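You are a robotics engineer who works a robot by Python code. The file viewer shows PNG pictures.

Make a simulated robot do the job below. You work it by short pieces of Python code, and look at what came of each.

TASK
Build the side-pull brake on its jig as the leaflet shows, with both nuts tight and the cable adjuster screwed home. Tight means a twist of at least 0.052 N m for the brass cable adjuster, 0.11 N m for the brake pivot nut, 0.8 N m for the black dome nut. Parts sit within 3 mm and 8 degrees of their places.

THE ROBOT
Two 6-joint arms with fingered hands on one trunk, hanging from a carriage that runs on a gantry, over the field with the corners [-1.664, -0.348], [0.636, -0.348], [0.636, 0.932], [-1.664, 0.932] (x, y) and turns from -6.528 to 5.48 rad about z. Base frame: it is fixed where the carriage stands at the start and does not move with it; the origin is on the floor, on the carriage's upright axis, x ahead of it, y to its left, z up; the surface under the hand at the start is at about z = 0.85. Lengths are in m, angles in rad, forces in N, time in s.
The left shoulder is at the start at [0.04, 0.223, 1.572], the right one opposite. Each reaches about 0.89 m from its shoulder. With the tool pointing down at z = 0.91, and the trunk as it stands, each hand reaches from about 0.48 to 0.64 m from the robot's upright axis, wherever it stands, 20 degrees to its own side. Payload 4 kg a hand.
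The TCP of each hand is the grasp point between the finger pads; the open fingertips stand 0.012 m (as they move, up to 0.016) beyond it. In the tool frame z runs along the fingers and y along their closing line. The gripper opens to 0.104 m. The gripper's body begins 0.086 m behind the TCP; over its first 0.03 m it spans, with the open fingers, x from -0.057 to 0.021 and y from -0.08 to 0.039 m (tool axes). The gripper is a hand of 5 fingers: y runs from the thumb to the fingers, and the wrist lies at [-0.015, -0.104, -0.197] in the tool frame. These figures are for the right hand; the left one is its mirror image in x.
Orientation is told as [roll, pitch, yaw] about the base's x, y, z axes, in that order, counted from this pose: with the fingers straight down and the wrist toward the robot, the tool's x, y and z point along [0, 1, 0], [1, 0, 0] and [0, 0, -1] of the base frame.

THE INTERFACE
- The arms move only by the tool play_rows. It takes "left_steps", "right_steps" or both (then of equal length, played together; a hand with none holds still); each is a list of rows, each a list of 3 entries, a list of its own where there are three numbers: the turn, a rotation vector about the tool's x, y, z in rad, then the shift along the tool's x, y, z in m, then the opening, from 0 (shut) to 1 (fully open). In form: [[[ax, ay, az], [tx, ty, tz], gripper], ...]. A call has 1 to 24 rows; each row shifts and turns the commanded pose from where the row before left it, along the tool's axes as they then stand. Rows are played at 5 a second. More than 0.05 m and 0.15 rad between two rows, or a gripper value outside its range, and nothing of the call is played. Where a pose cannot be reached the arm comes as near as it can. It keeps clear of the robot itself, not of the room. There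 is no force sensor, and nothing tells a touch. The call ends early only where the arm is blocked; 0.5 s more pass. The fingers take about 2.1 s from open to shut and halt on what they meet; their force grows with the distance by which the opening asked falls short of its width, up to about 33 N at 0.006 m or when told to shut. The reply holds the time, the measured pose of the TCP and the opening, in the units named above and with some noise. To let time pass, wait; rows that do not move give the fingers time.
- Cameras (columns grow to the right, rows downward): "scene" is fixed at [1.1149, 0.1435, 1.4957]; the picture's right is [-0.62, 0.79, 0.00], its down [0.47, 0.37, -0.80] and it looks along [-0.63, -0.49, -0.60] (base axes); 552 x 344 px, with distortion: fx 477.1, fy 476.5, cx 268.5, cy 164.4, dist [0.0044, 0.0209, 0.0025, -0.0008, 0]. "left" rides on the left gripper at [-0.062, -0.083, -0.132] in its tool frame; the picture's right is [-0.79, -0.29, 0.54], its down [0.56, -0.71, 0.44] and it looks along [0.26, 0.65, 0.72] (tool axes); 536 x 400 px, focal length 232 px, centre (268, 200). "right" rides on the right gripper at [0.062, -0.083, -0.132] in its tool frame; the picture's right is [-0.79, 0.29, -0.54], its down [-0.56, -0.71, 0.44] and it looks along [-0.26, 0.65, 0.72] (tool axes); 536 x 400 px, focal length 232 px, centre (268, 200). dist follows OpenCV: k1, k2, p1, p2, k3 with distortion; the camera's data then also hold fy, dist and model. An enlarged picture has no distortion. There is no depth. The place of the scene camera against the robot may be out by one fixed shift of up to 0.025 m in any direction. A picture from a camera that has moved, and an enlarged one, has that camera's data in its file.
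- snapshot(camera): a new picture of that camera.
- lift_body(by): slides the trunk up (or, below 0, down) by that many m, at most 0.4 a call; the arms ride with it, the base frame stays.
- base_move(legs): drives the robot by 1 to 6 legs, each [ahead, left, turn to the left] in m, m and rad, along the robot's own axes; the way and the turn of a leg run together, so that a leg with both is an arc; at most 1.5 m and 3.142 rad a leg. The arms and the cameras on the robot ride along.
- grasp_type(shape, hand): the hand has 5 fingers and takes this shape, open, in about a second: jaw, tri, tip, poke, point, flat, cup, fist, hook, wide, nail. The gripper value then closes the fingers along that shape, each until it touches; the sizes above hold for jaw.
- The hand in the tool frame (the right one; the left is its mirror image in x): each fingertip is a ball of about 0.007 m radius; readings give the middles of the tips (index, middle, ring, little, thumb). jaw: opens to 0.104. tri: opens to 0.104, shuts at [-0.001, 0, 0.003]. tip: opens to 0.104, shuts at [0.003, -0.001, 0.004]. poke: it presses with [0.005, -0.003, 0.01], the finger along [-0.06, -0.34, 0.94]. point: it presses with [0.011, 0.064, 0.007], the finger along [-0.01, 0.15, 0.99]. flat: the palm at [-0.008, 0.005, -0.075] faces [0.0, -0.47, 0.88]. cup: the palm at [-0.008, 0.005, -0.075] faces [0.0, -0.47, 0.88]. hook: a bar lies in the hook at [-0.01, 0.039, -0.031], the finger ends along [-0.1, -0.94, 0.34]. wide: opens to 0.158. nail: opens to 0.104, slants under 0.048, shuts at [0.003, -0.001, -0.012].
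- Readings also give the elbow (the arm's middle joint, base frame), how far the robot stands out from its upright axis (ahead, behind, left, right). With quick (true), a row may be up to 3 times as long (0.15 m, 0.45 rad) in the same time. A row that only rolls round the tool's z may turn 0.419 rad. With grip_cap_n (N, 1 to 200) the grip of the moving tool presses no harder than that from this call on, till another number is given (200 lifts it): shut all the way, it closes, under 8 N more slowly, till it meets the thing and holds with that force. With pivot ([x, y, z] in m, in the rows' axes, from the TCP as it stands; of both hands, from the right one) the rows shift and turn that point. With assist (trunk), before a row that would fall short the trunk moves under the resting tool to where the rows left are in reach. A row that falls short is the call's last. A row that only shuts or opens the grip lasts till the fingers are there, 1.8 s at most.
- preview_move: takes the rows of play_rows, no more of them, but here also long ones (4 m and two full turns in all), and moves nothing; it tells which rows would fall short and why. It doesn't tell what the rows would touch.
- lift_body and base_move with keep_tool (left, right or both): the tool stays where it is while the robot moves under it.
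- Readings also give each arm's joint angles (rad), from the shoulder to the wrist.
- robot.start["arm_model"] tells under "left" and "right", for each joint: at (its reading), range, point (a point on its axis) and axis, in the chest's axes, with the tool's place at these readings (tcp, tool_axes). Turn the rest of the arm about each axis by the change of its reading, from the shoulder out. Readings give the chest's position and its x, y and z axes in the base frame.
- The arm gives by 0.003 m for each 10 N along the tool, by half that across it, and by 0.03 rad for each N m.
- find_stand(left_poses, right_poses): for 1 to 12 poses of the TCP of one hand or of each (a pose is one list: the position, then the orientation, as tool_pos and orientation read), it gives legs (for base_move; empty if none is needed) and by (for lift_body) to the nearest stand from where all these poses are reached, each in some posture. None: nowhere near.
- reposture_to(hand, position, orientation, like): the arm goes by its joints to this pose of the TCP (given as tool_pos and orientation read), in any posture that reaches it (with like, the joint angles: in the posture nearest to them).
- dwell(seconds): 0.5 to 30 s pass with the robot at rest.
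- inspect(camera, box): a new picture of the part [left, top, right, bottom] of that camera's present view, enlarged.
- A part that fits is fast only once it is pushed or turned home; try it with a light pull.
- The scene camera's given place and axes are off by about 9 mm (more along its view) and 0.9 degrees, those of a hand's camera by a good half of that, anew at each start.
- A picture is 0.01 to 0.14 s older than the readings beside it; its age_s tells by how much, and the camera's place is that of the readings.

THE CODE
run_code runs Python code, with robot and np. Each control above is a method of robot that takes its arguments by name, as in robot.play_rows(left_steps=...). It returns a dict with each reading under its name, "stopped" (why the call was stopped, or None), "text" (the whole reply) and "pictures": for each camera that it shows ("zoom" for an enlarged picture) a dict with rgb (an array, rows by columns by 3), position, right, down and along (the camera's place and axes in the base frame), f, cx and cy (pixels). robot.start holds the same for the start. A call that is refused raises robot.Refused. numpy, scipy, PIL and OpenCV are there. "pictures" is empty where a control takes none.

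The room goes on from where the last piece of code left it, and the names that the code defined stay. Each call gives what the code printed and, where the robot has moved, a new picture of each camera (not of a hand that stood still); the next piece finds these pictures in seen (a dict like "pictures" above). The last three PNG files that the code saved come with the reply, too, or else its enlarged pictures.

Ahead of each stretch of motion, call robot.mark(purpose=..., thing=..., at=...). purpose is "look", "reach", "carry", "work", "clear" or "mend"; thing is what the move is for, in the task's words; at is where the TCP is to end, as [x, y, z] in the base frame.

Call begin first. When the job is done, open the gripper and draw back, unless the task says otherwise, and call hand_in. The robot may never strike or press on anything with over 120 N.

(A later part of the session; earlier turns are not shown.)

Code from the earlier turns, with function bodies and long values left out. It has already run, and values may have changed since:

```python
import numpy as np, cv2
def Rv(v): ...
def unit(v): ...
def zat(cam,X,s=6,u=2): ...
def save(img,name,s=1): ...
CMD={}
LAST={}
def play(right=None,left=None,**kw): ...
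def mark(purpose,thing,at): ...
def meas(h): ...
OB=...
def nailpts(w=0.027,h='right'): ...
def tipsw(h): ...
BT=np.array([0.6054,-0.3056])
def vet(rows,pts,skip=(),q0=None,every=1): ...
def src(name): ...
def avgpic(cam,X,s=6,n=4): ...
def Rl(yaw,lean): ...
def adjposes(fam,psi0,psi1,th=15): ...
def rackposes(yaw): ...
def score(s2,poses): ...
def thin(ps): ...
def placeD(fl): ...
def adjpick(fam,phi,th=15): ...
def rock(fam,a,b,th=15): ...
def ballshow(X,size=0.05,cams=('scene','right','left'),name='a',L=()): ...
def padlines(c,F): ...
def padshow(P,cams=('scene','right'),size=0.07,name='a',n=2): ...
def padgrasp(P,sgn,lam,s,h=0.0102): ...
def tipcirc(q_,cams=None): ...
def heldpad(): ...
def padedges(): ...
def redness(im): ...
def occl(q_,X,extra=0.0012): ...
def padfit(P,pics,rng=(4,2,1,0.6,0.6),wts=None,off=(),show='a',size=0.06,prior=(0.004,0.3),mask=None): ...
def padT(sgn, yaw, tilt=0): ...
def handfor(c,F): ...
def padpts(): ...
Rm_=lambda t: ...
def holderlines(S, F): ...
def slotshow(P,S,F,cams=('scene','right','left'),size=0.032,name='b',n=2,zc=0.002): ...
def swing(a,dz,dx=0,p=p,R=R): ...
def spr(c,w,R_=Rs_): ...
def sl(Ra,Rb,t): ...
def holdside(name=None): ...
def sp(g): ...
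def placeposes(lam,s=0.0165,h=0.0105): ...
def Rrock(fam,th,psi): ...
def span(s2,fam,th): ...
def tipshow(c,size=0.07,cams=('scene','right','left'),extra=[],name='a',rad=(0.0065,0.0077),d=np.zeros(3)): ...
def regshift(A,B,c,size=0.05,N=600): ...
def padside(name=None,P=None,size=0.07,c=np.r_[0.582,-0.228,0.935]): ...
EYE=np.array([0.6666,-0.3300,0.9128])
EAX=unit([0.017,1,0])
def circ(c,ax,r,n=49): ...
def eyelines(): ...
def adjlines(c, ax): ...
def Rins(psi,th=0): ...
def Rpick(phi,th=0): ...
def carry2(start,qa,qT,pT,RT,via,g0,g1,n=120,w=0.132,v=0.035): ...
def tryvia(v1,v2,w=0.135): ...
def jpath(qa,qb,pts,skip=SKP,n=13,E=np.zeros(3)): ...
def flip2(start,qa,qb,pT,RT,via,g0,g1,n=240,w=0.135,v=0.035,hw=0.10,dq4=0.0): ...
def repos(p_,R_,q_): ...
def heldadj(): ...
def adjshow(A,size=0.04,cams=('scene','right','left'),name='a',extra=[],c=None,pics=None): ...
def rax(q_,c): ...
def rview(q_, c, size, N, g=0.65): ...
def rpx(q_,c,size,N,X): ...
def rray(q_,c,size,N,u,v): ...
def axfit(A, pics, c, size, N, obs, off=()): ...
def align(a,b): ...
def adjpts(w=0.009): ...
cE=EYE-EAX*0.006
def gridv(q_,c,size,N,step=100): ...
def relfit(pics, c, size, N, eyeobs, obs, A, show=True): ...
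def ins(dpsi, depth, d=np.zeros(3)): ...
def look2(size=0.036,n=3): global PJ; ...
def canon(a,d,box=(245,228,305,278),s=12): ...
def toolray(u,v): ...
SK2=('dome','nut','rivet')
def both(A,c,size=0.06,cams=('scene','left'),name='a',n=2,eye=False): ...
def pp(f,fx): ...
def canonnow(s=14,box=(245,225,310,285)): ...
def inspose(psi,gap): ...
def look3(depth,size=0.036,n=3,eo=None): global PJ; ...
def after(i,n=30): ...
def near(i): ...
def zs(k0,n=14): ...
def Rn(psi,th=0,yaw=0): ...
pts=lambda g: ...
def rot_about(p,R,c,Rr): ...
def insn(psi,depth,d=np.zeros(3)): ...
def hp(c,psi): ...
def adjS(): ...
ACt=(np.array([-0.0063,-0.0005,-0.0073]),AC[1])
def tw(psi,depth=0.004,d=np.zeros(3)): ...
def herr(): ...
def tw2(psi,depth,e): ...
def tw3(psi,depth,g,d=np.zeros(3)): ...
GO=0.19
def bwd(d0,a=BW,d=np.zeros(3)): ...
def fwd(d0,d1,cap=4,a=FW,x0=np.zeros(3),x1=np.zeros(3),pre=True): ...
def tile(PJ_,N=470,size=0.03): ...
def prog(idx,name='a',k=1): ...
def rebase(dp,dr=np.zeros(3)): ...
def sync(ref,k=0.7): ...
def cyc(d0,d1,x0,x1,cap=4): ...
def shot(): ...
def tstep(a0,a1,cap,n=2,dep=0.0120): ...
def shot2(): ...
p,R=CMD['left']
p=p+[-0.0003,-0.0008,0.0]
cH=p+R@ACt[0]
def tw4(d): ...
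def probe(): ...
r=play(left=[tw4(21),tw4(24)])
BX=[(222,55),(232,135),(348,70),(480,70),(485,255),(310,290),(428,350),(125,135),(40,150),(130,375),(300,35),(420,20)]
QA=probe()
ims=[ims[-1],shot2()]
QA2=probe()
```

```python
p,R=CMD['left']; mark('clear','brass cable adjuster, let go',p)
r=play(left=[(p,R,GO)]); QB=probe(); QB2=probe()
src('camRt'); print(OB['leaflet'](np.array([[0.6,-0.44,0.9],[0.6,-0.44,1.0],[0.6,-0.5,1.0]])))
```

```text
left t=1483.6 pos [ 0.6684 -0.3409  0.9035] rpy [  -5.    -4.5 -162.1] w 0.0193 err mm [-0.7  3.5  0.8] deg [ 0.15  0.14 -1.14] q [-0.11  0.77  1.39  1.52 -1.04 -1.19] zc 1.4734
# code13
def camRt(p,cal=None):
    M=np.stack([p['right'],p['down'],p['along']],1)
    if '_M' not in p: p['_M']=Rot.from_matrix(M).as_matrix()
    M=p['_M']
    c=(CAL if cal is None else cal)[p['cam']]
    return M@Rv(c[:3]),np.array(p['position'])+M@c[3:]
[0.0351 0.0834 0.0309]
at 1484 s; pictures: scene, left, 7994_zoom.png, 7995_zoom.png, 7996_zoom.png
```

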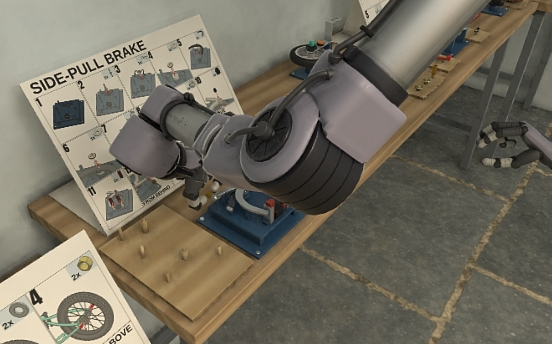

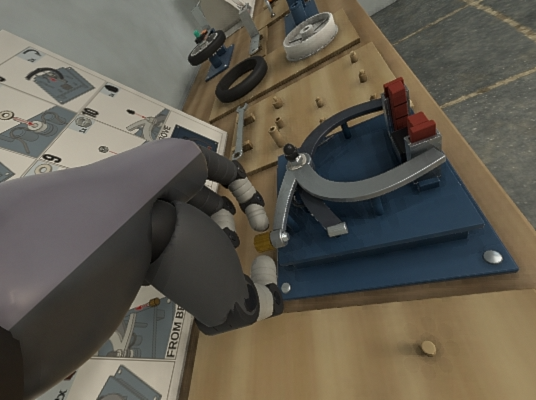

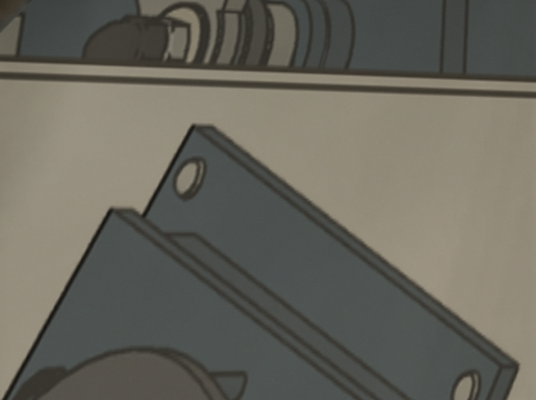

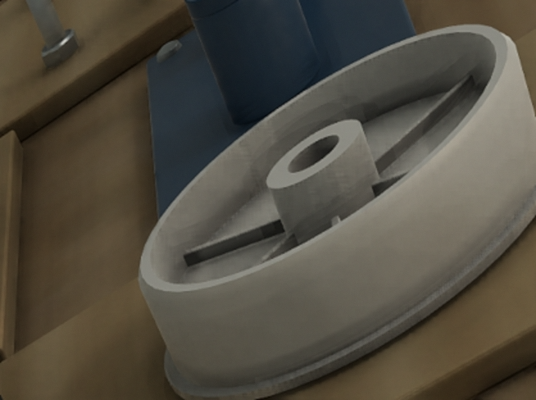

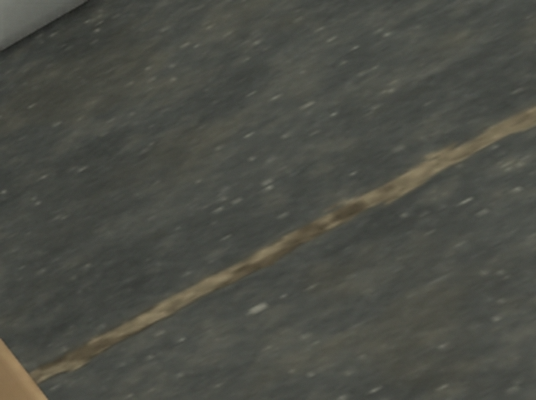

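```python
def springback(QA,QB,ZS,cT,masks={},verbose=True):
    rows=[]; rhs=[]; ids=[]
    for i,(a,b) in enumerate(zip(QA,QB)):
        ga,gb=[cv2.GaussianBlur(cv2.cvtColor(x['rgb'],cv2.COLOR_RGB2GRAY).astype(np.float32),(0,0),1.5) for x in (a,b)]
        gb=gb*ga.mean()/gb.mean(); mk=np.zeros(ga.shape,np.uint8); x0,y0,x1,y1=masks.get(i,(25,25,510,375)); mk[y0:y1,x0:x1]=255
        W=np.eye(2,3,dtype=np.float32)
        try: cc,W=cv2.findTransformECC(ga[y0:y1,x0:x1],gb,np.float32([[1,0,x0],[0,1,y0]]),cv2.MOTION_TRANSLATION,(3,200,1e-7),None,1)
        except Exception as e: print(i,'fail'); continue
        du=W[:,2]-[x0,y0]; gx,gy=np.gradient(ga[y0:y1,x0:x1])[::-1]; w=gx**2+gy**2; yy,xx=np.mgrid[y0:y1,x0:x1]; u,v=(xx*w).sum()/w.sum(),(yy*w).sum()/w.sum()
        M=np.stack([a['right'],a['down'],a['along']],1); o=np.array(a['position']); d=M@[(u-a['cx'])/a['f'],(v-a['cy'])/a['f'],1]
        if ZS[i]=='L': n_=unit([0,0.875,0.483]); t=((np.array([0.6,-0.455,0.85])-o)@n_)/(d@n_)
        else: t=(ZS[i]-o[2])/d[2]
        X=o+d*t
        def pj(x):
            Rr=Rv(x[3:]); o2=cT+Rr@(o-cT)+x[:3]; c=(Rr@M).T@(X-o2); return c[:2]/c[2]*a['f']
        Jm=np.stack([(pj(np.eye(6)[k]*1e-6)-pj(np.zeros(6)))/1e-6 for k in range(6)],1)
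        rows.append(Jm); rhs.append(du); ids.append(i)
    A=np.vstack(rows); b=np.concatenate(rhs); x=np.linalg.lstsq(A,b,rcond=None)[0]; res=b-A@x; cov=np.linalg.inv(A.T@A)*(res@res)/(len(b)-6)
    if verbose: print('shifts',np.round(rhs,2).tolist()); print('res rms px',res.std().round(3))
    print('move mm',(x[:3]*1000).round(3),'turn mrad',(x[3:]*1000).round(3),'+-',(np.sqrt(np.diag(cov))*1000).round(3))
    return x
ZS=[0.88,0.865,0.865,0.0,0.857,0.857,0.875,'L','L','L',0.875,0.0]; MS={1:(150,25,510,375),7:(25,25,510,200),8:(25,25,510,330)}
pm,Rm=meas('left'); cT=pm+Rm@ACt[0]
x=springback(QA,QA2,ZS,cT,MS,False); x=springback(QB,QB2,ZS,cT,MS,False); x=springback(QA,QB,ZS,cT,MS)
```

```text
move mm [-0.  0. -0.] turn mrad [-0.002 -0.     0.001] +- [0.    0.    0.001 0.002 0.002 0.001]
move mm [0.    0.001 0.   ] turn mrad [ 0.    -0.001  0.001] +- [0.    0.    0.    0.002 0.001 0.001]
shifts [[2.78, 1.83], [2.33, 0.96], [2.56, 2.7], [2.05, 3.24], [3.52, 4.45], [2.01, 2.73], [3.04, 4.61], [2.87, 0.99], [3.46, 0.38], [0.57, 1.43], [2.71, 2.63], [2.22, 3.33]]
res rms px 0.148
move mm [-0.162 -0.133  0.192] turn mrad [0.286 1.21  0.583] +- [0.006 0.007 0.012 0.052 0.04  0.028]
at 1484 s; pictures: none, as the robot has not moved
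```

```python
p,R=CMD['left']; cH=p+R@ACt[0]+[0,-0.0022,0]; RH=R; AD=ACt[0]+[0,0,-0.0045]
def tw5(d,g=0.0,dd=np.zeros(3),k=1):
    R_=Rv(EAX*np.radians(d))@RH; return (cH+dd-R_@(ACt[0]+(AD-ACt[0])*k),R_,g)
rows=[tw5(-4,0.2,k=0.2),tw5(-11,0.2,k=0.55),tw5(-18,0.2,k=0.9),tw5(-22,0.2),tw5(-22,0.2)]
vet(rows,lambda g:nailpts(0.02,'left'),skip=SK2)
mark('work','brass cable adjuster, gripped with the fingertips to tighten',rows[-1][0]); play(left=rows)
T=tipsw('left')[[0,4]]; print((T-(EYE+EAX*(0.0112-0.0173)))*1000); look2(); save(canonnow(12),'b')
```

```text
5 rows, step [0.002 0.122] min margin 0.78 q end [-0.08  0.6   1.55  0.84 -1.19 -0.86]
  clear [(9.8, 'silver'), (9.8, 'silver'), (9.8, 'eye'), (9.5, 'eye'), (9.5, 'eye')]
left t=1485.0 pos [ 0.6726 -0.3426  0.8981] rpy [   2.7   16.  -161. ] w 0.0211 err mm [-0.6  3.8 -1.1] deg [ 0.09  0.2  -0.83] q [-0.08  0.6   1.54  0.86 -1.19 -0.88] zc 1.4734
[[-15.2645  -6.1838  -8.0941]
 [ 18.7711  -1.4299   2.3362]]
at 1485 s; pictures: scene, left, a.png, b.png
```

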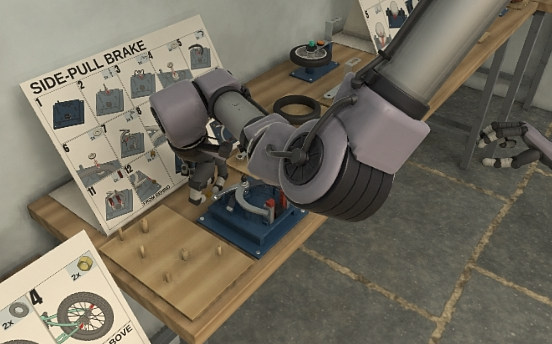

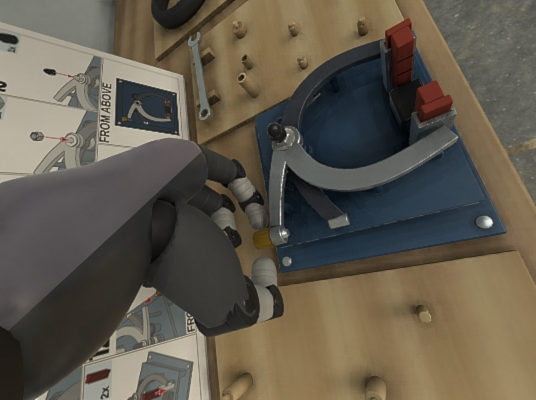

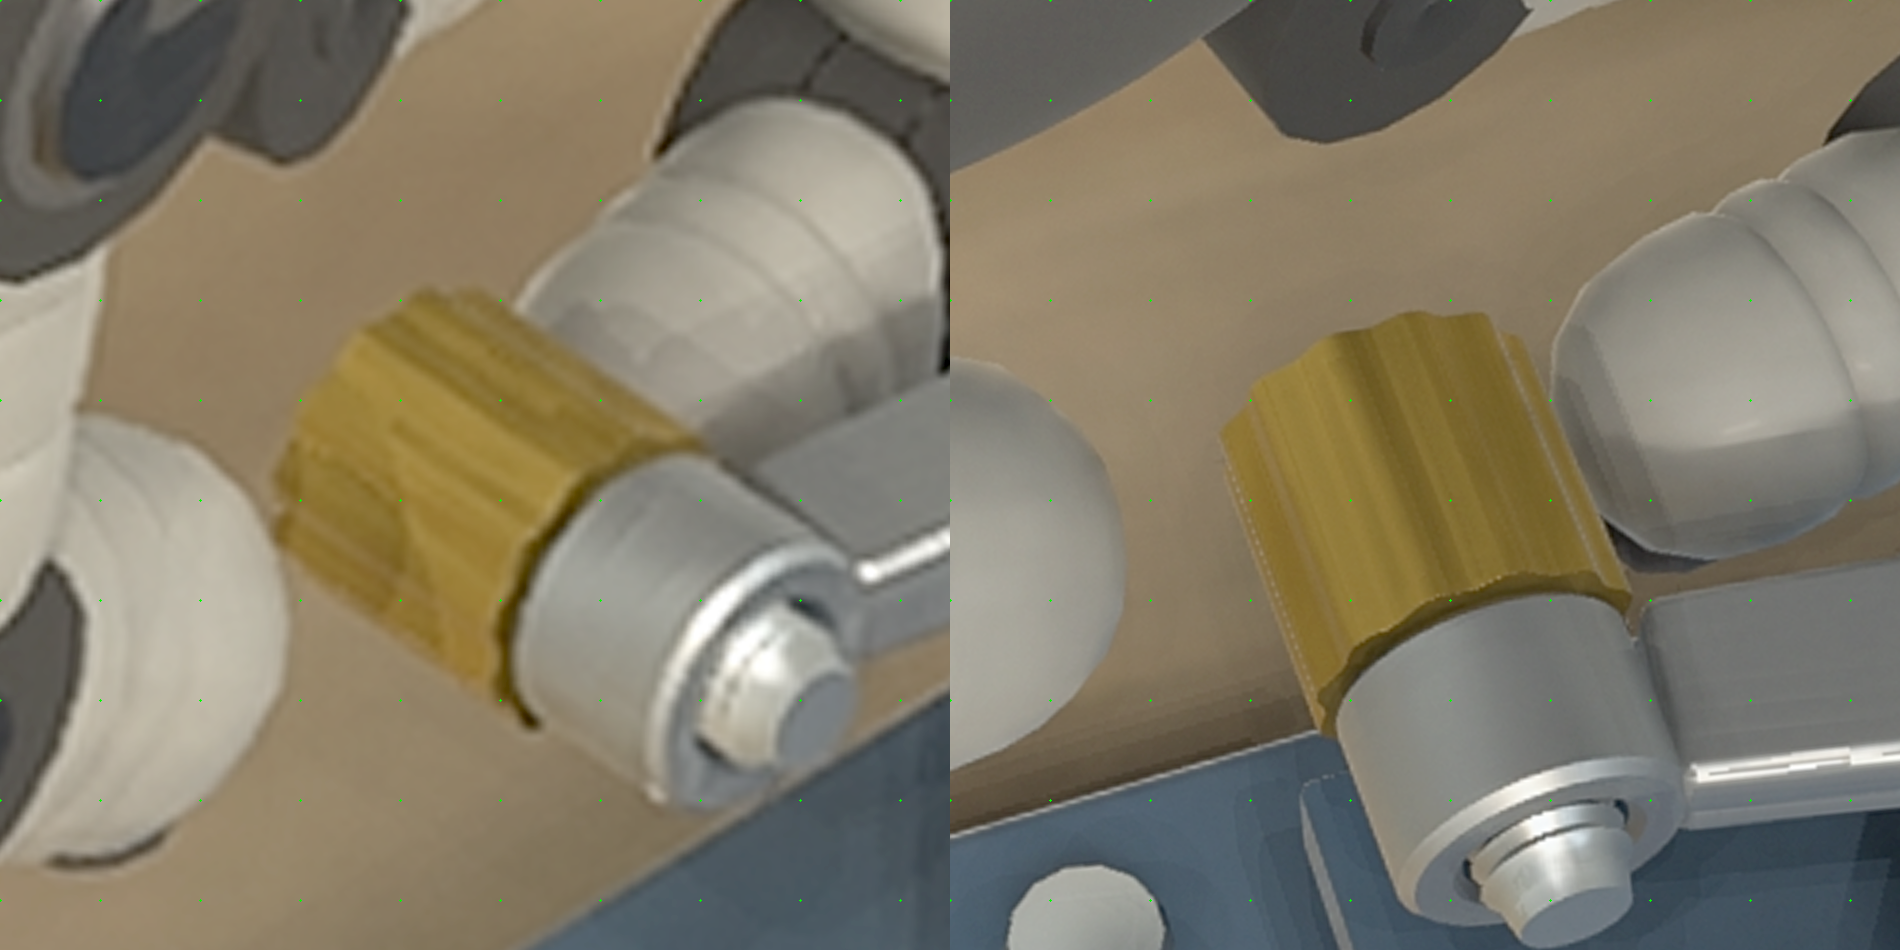

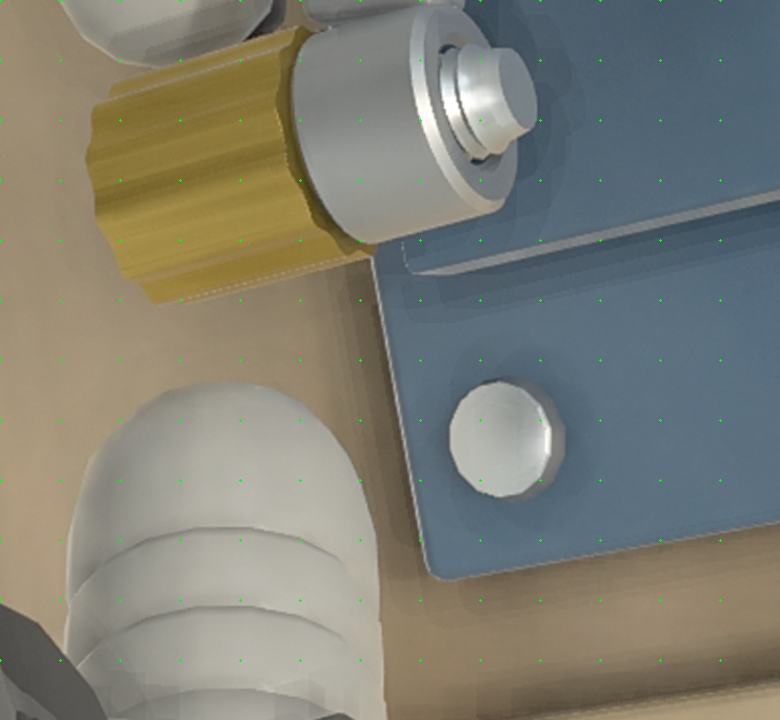

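```python
DD=np.array([-0.0018,0,0.0013])
play(left=[tw5(-22,0.16,DD),tw5(-22,0.0,DD)],grip_cap_n=14); print(np.array(LAST['left_fingertips'])[[0,4]].ravel()); ims=[shot2()]
for d in (-22,-16):
    play(left=[tw5(d+3,0,DD),tw5(d+6,0,DD)]); print(np.array(LAST['left_fingertips'])[[0,4]].ravel()); ims.append(shot2())
save(np.hstack(ims),'a')
```

```text
left t=1486.7 pos [ 0.6711 -0.3441  0.8989] rpy [   2.7   15.9 -161. ] w 0.0082 err mm [-0.3  2.3 -1.6] deg [ 0.06  0.3  -0.86] q [-0.08  0.6   1.55  0.85 -1.2  -0.88] zc 1.4734
[-0.0075  0.0088 -0.0141 -0.001  -0.0118 -0.0141]
left t=1487.6 pos [ 0.6695 -0.3437  0.8986] rpy [   0.5   10.4 -161.3] w 0.0077 err mm [-0.7  2.7 -1.5] deg [ 0.1   0.24 -0.67] q [-0.09  0.65  1.52  1.02 -1.13 -0.93] zc 1.4734
[-0.0071  0.0097 -0.012  -0.001  -0.0118 -0.0141]
left t=1488.5 pos [ 0.6673 -0.3428  0.8986] rpy [  -1.7    4.8 -162. ] w 0.0078 err mm [-1.7  3.6 -1.2] deg [ 0.21  0.19 -1.08] q [-0.1   0.7   1.48  1.2  -1.08 -1.02] zc 1.4734
[-0.0071  0.0097 -0.012   0.     -0.0109 -0.0151]
at 1488 s; pictures: scene, left, a.png
```

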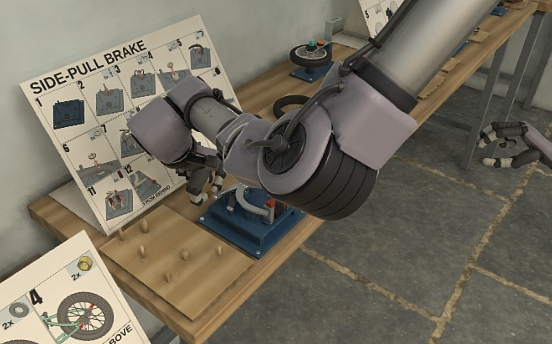

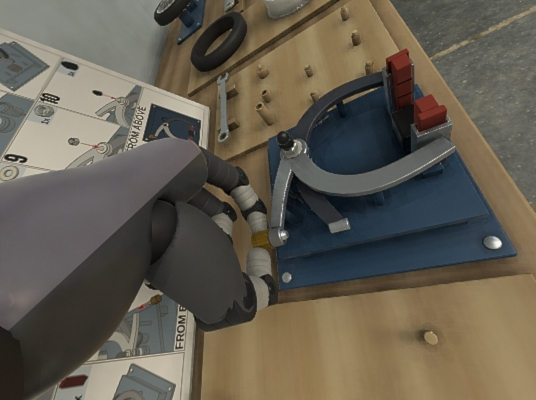

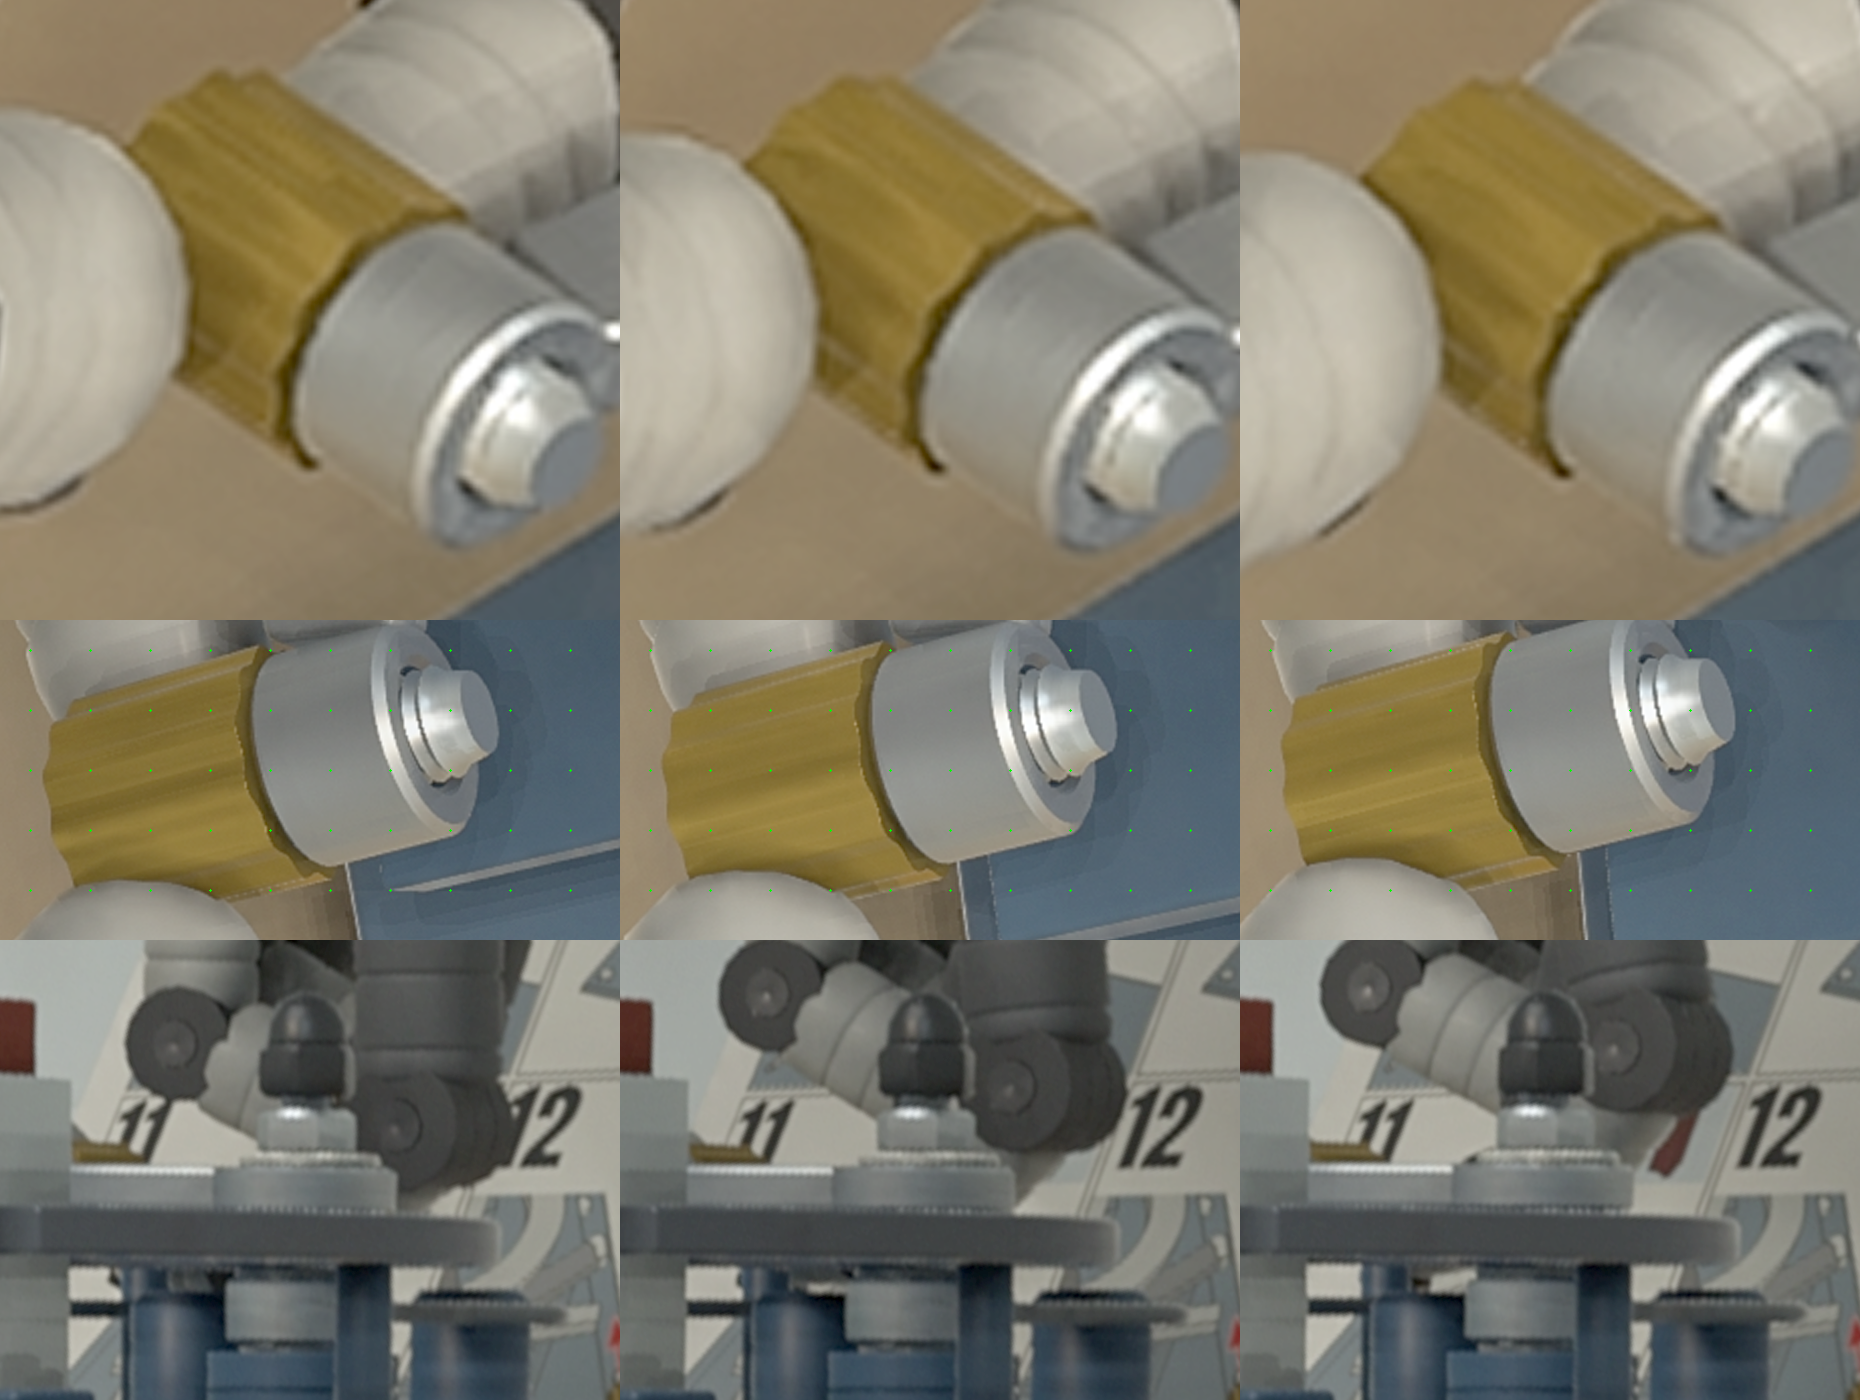

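```python
ims=[ims[-1]]
for d in (-10,-4):
    play(left=[tw5(d+3,0,DD),tw5(d+6,0,DD)]); print(np.array(LAST['left_fingertips'])[[0,4]].ravel()); ims.append(shot2())
save(np.hstack(ims),'a')
```

```text
left t=1489.3 pos [ 0.6673 -0.3425  0.8994] rpy [  -3.6   -0.8 -162. ] w 0.008 err mm [-0.4  3.8 -0.2] deg [ 0.07  0.08 -1.  ] q [-0.1   0.74  1.42  1.38 -1.05 -1.12] zc 1.4734
[-0.0071  0.0097 -0.012  -0.0006 -0.0114 -0.0139]
left t=1490.3 pos [ 0.6645 -0.3437  0.8988] rpy [  -5.5   -6.9 -161.9] w 0.004 err mm [-1.9  2.6 -0.7] deg [-0.17  0.49 -1.  ] q [-0.08  0.76  1.32  1.57 -1.05 -1.26] zc 1.4731
[-0.0064  0.0022 -0.0153 -0.0023 -0.0085 -0.0148]
at 1490 s; pictures: scene, left, a.png
```

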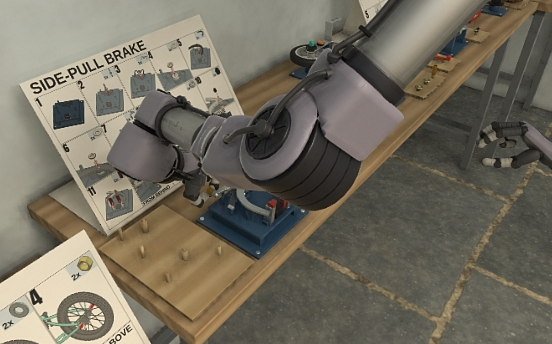

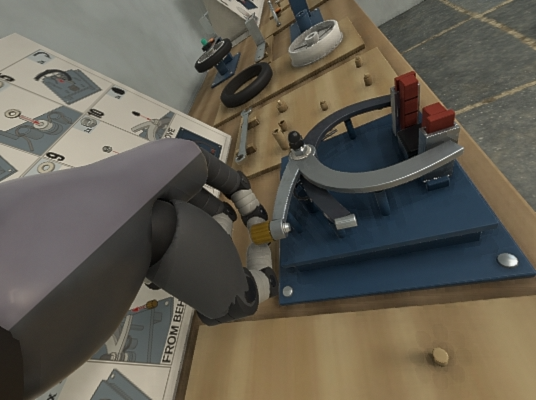

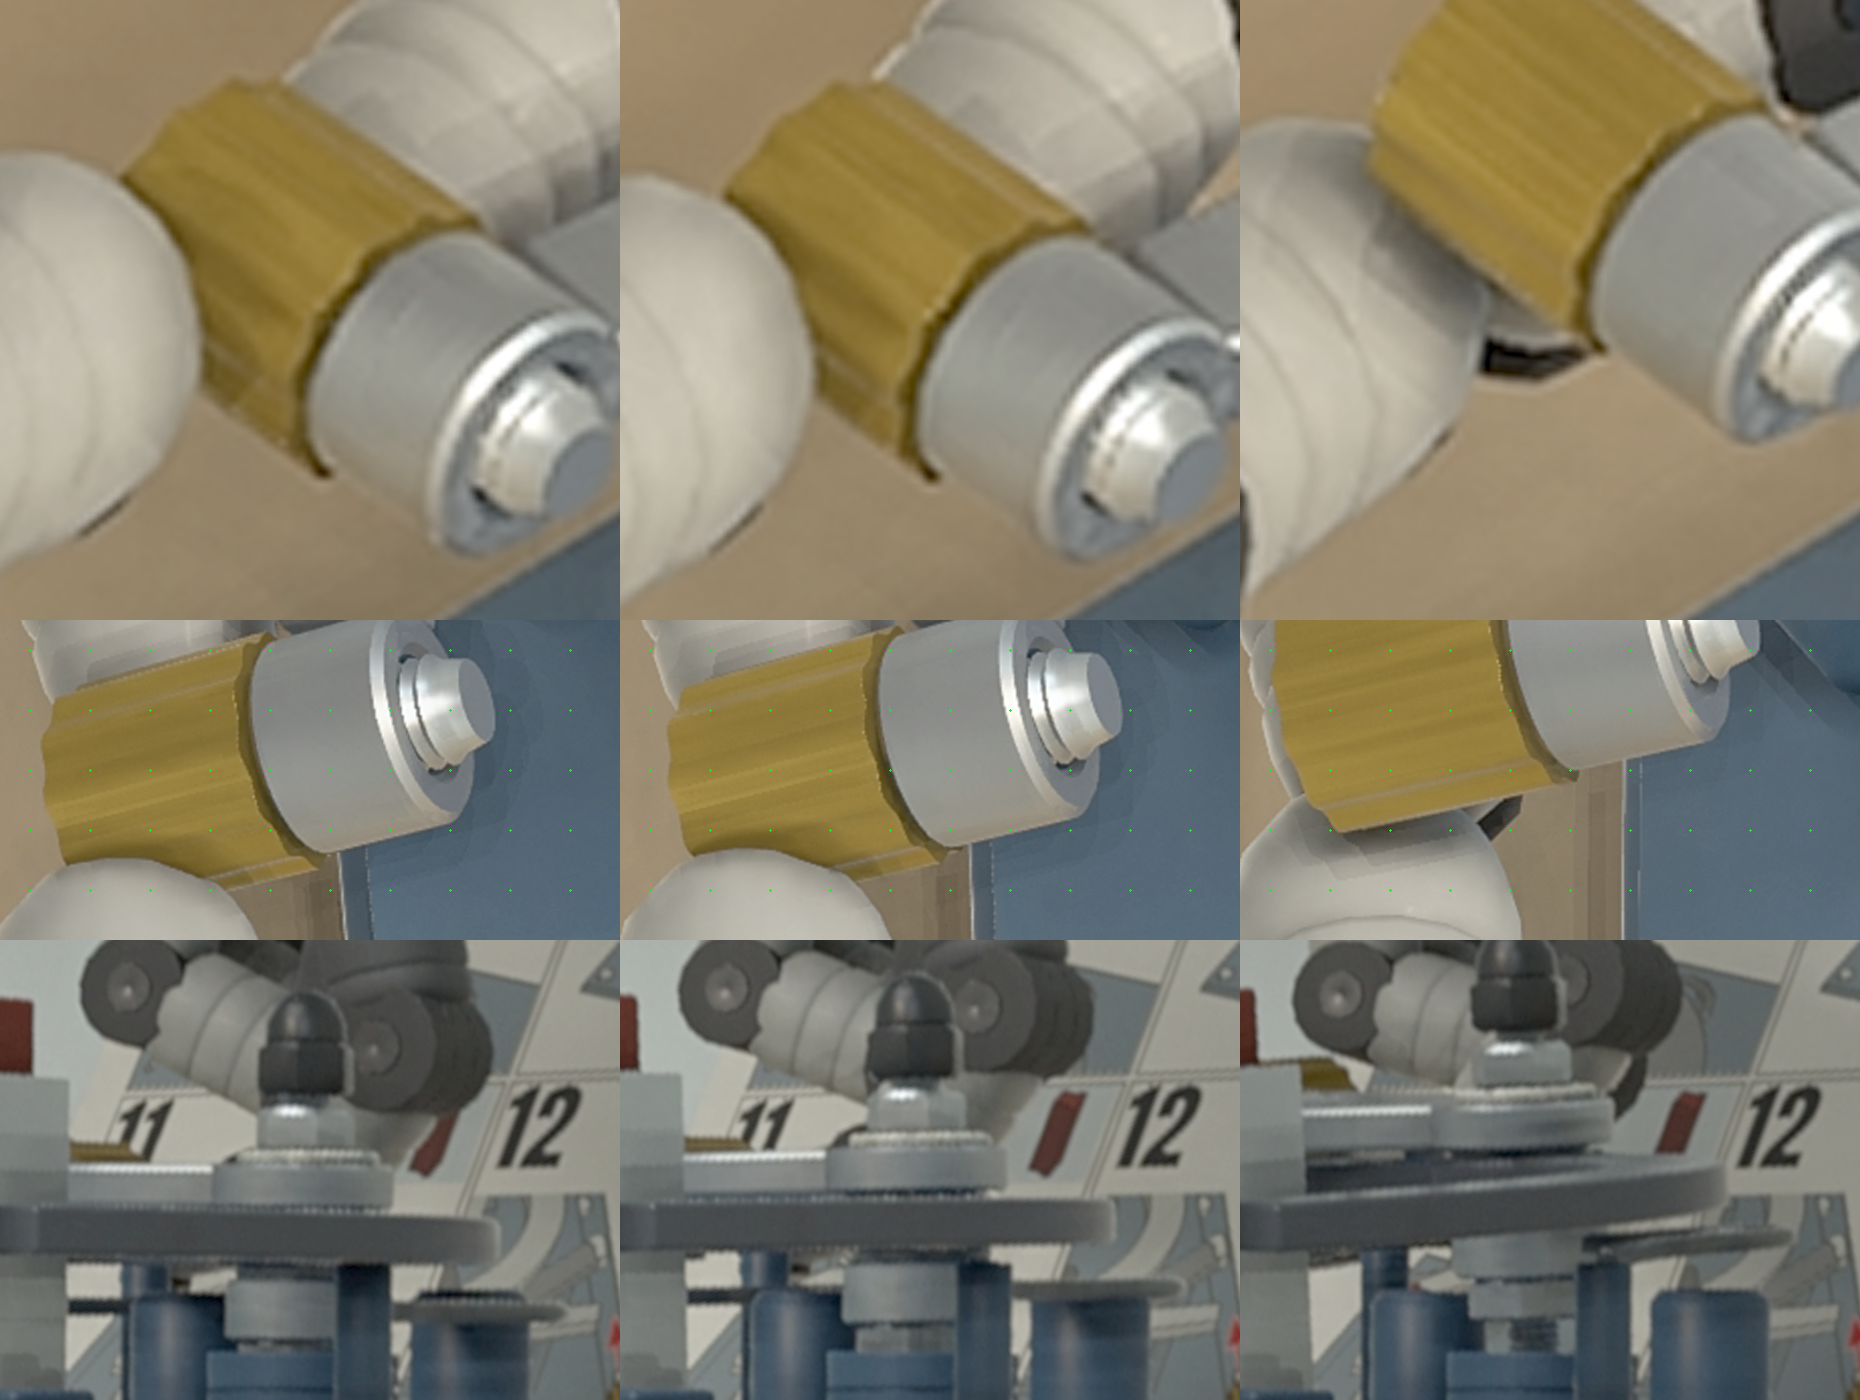

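```python
cS=np.array([BT[0],BT[1],0.905]); PL=[avgpic('scene',cS,5,3),avgpic('right',cS,6,3),zat('left',cS,2.2,1)]
save(np.hstack([rview(PL[0],cS,0.11,950),rview(PL[1],cS,0.09,950)]),'a'); save(rview(PL[2],cS+[0.02,0,0],0.15,1300),'b')
```

```text
at 1490 s; pictures: a.png, b.png
```

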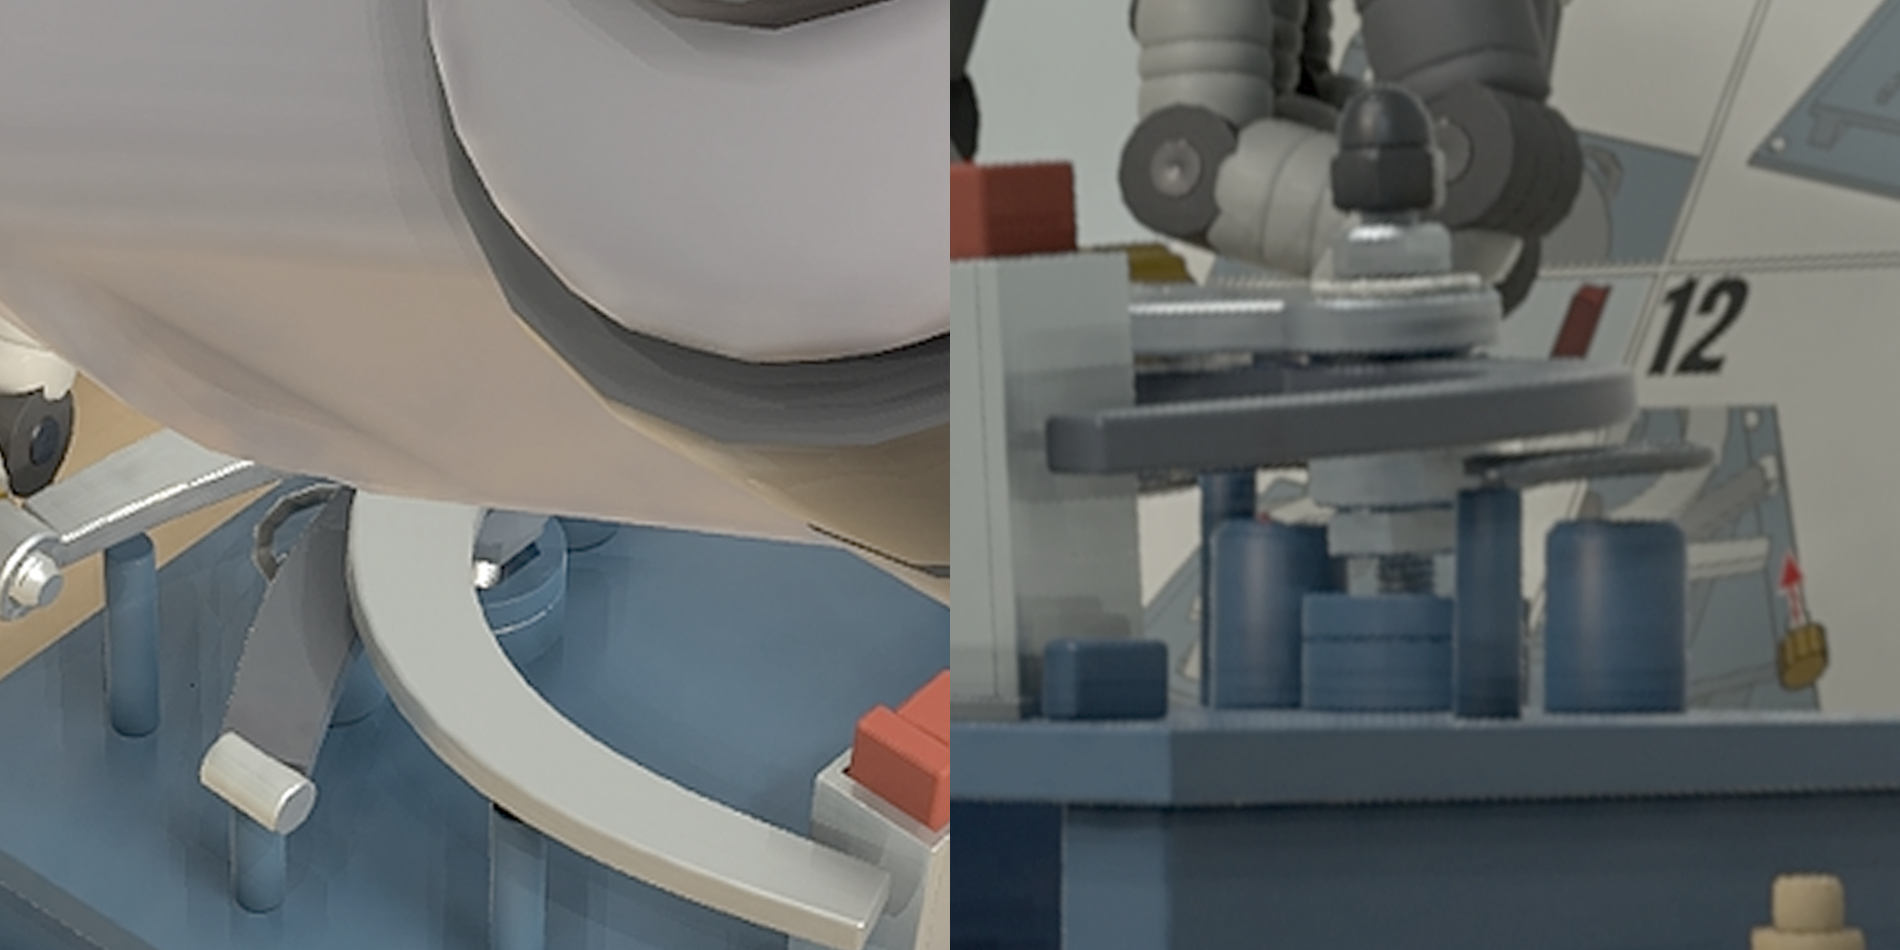

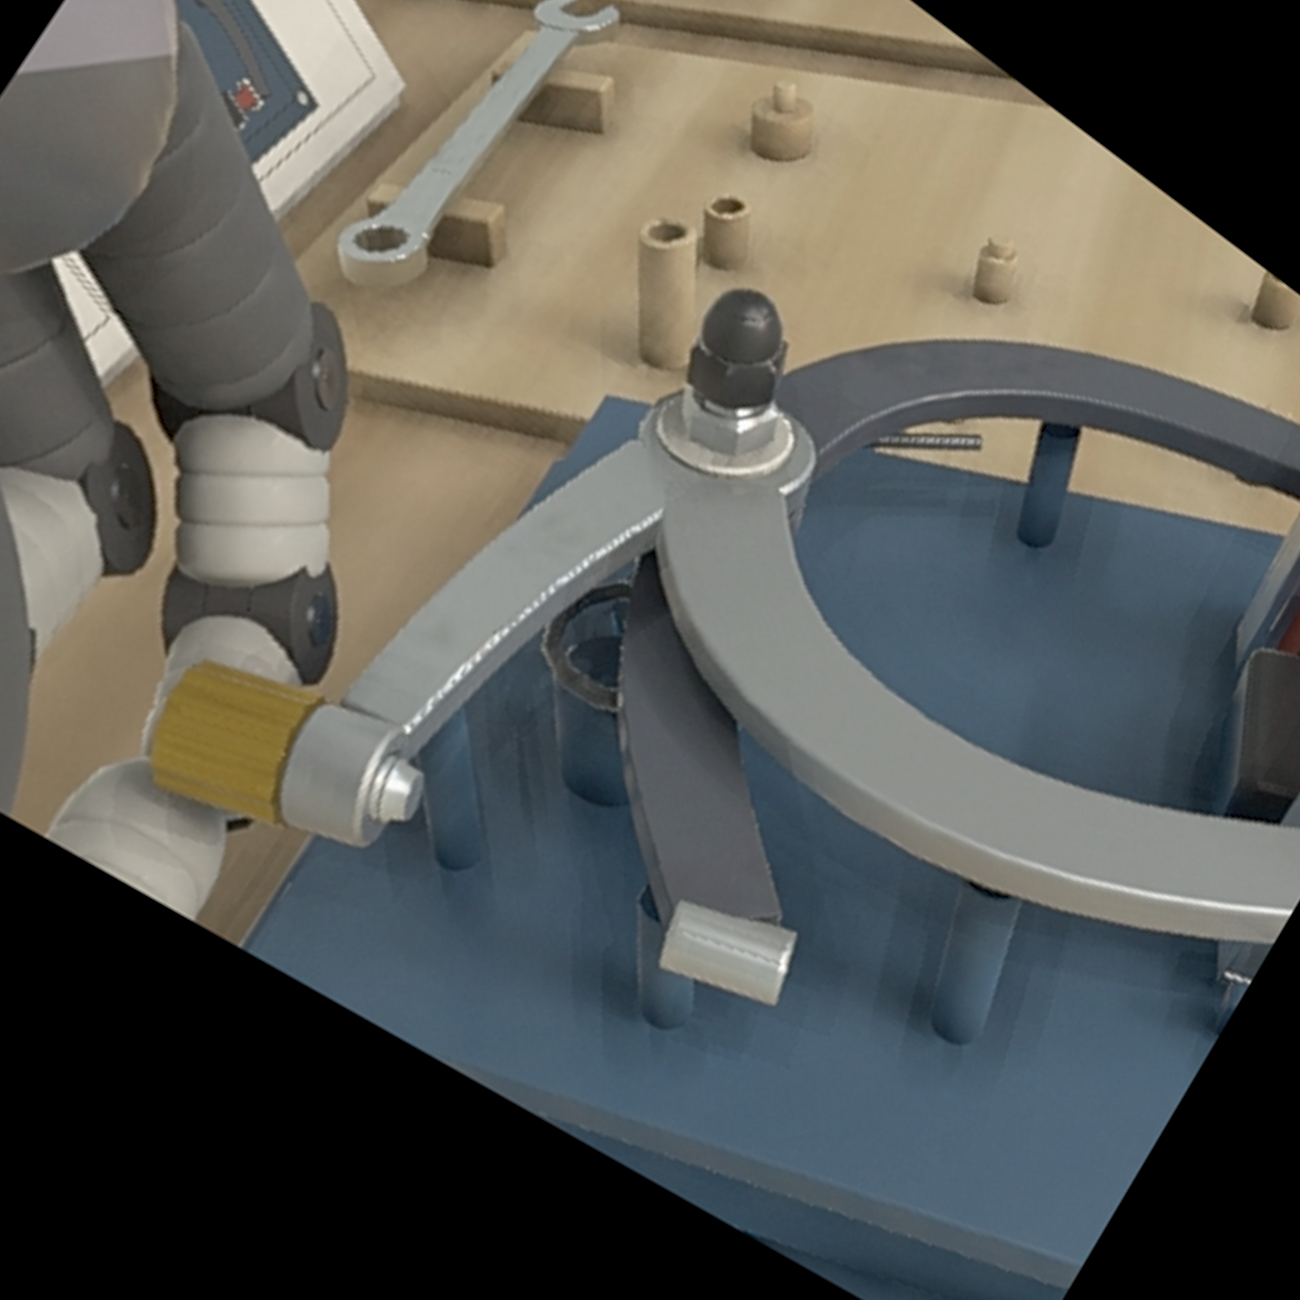

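```python
p,R=CMD['left']; mark('mend','side-pull brake, lowered back onto its jig',p)
def shot3():
    S_=avgpic('scene',cE,6,2); R_=avgpic('right',cS,6,2); return np.vstack([rview(S_,cE+EAX*0.003,0.04,620),rview(R_,cS,0.08,620)])
play(left=[(p,R,0.05),(p,R,0.085)],grip_cap_n=4); print(np.array(LAST['left_fingertips'])[[0,4]].ravel()); ims=[shot3()]
play(left=[(p,R,0.12)]); print(np.array(LAST['left_fingertips'])[[0,4]].ravel()); ims.append(shot3())
save(np.hstack(ims),'a')
```

```text
left t=1491.5 pos [ 0.6657 -0.3436  0.8987] rpy [  -5.6   -6.8 -161.9] w 0.0099 err mm [-0.8  2.7 -0.8] deg [-0.13  0.48 -1.03] q [-0.08  0.76  1.32  1.57 -1.05 -1.26] zc 1.4731
[-0.0075  0.0125 -0.0105 -0.0004 -0.0128 -0.0133]
left t=1492.1 pos [ 0.6656 -0.3437  0.8989] rpy [  -5.6   -6.8 -161.9] w 0.0138 err mm [-0.9  2.6 -0.6] deg [-0.13  0.48 -1.02] q [-0.08  0.76  1.32  1.57 -1.05 -1.26] zc 1.4731
[-0.0071  0.013  -0.0114 -0.0007 -0.015  -0.0147]
at 1492 s; pictures: scene, left, a.png
```

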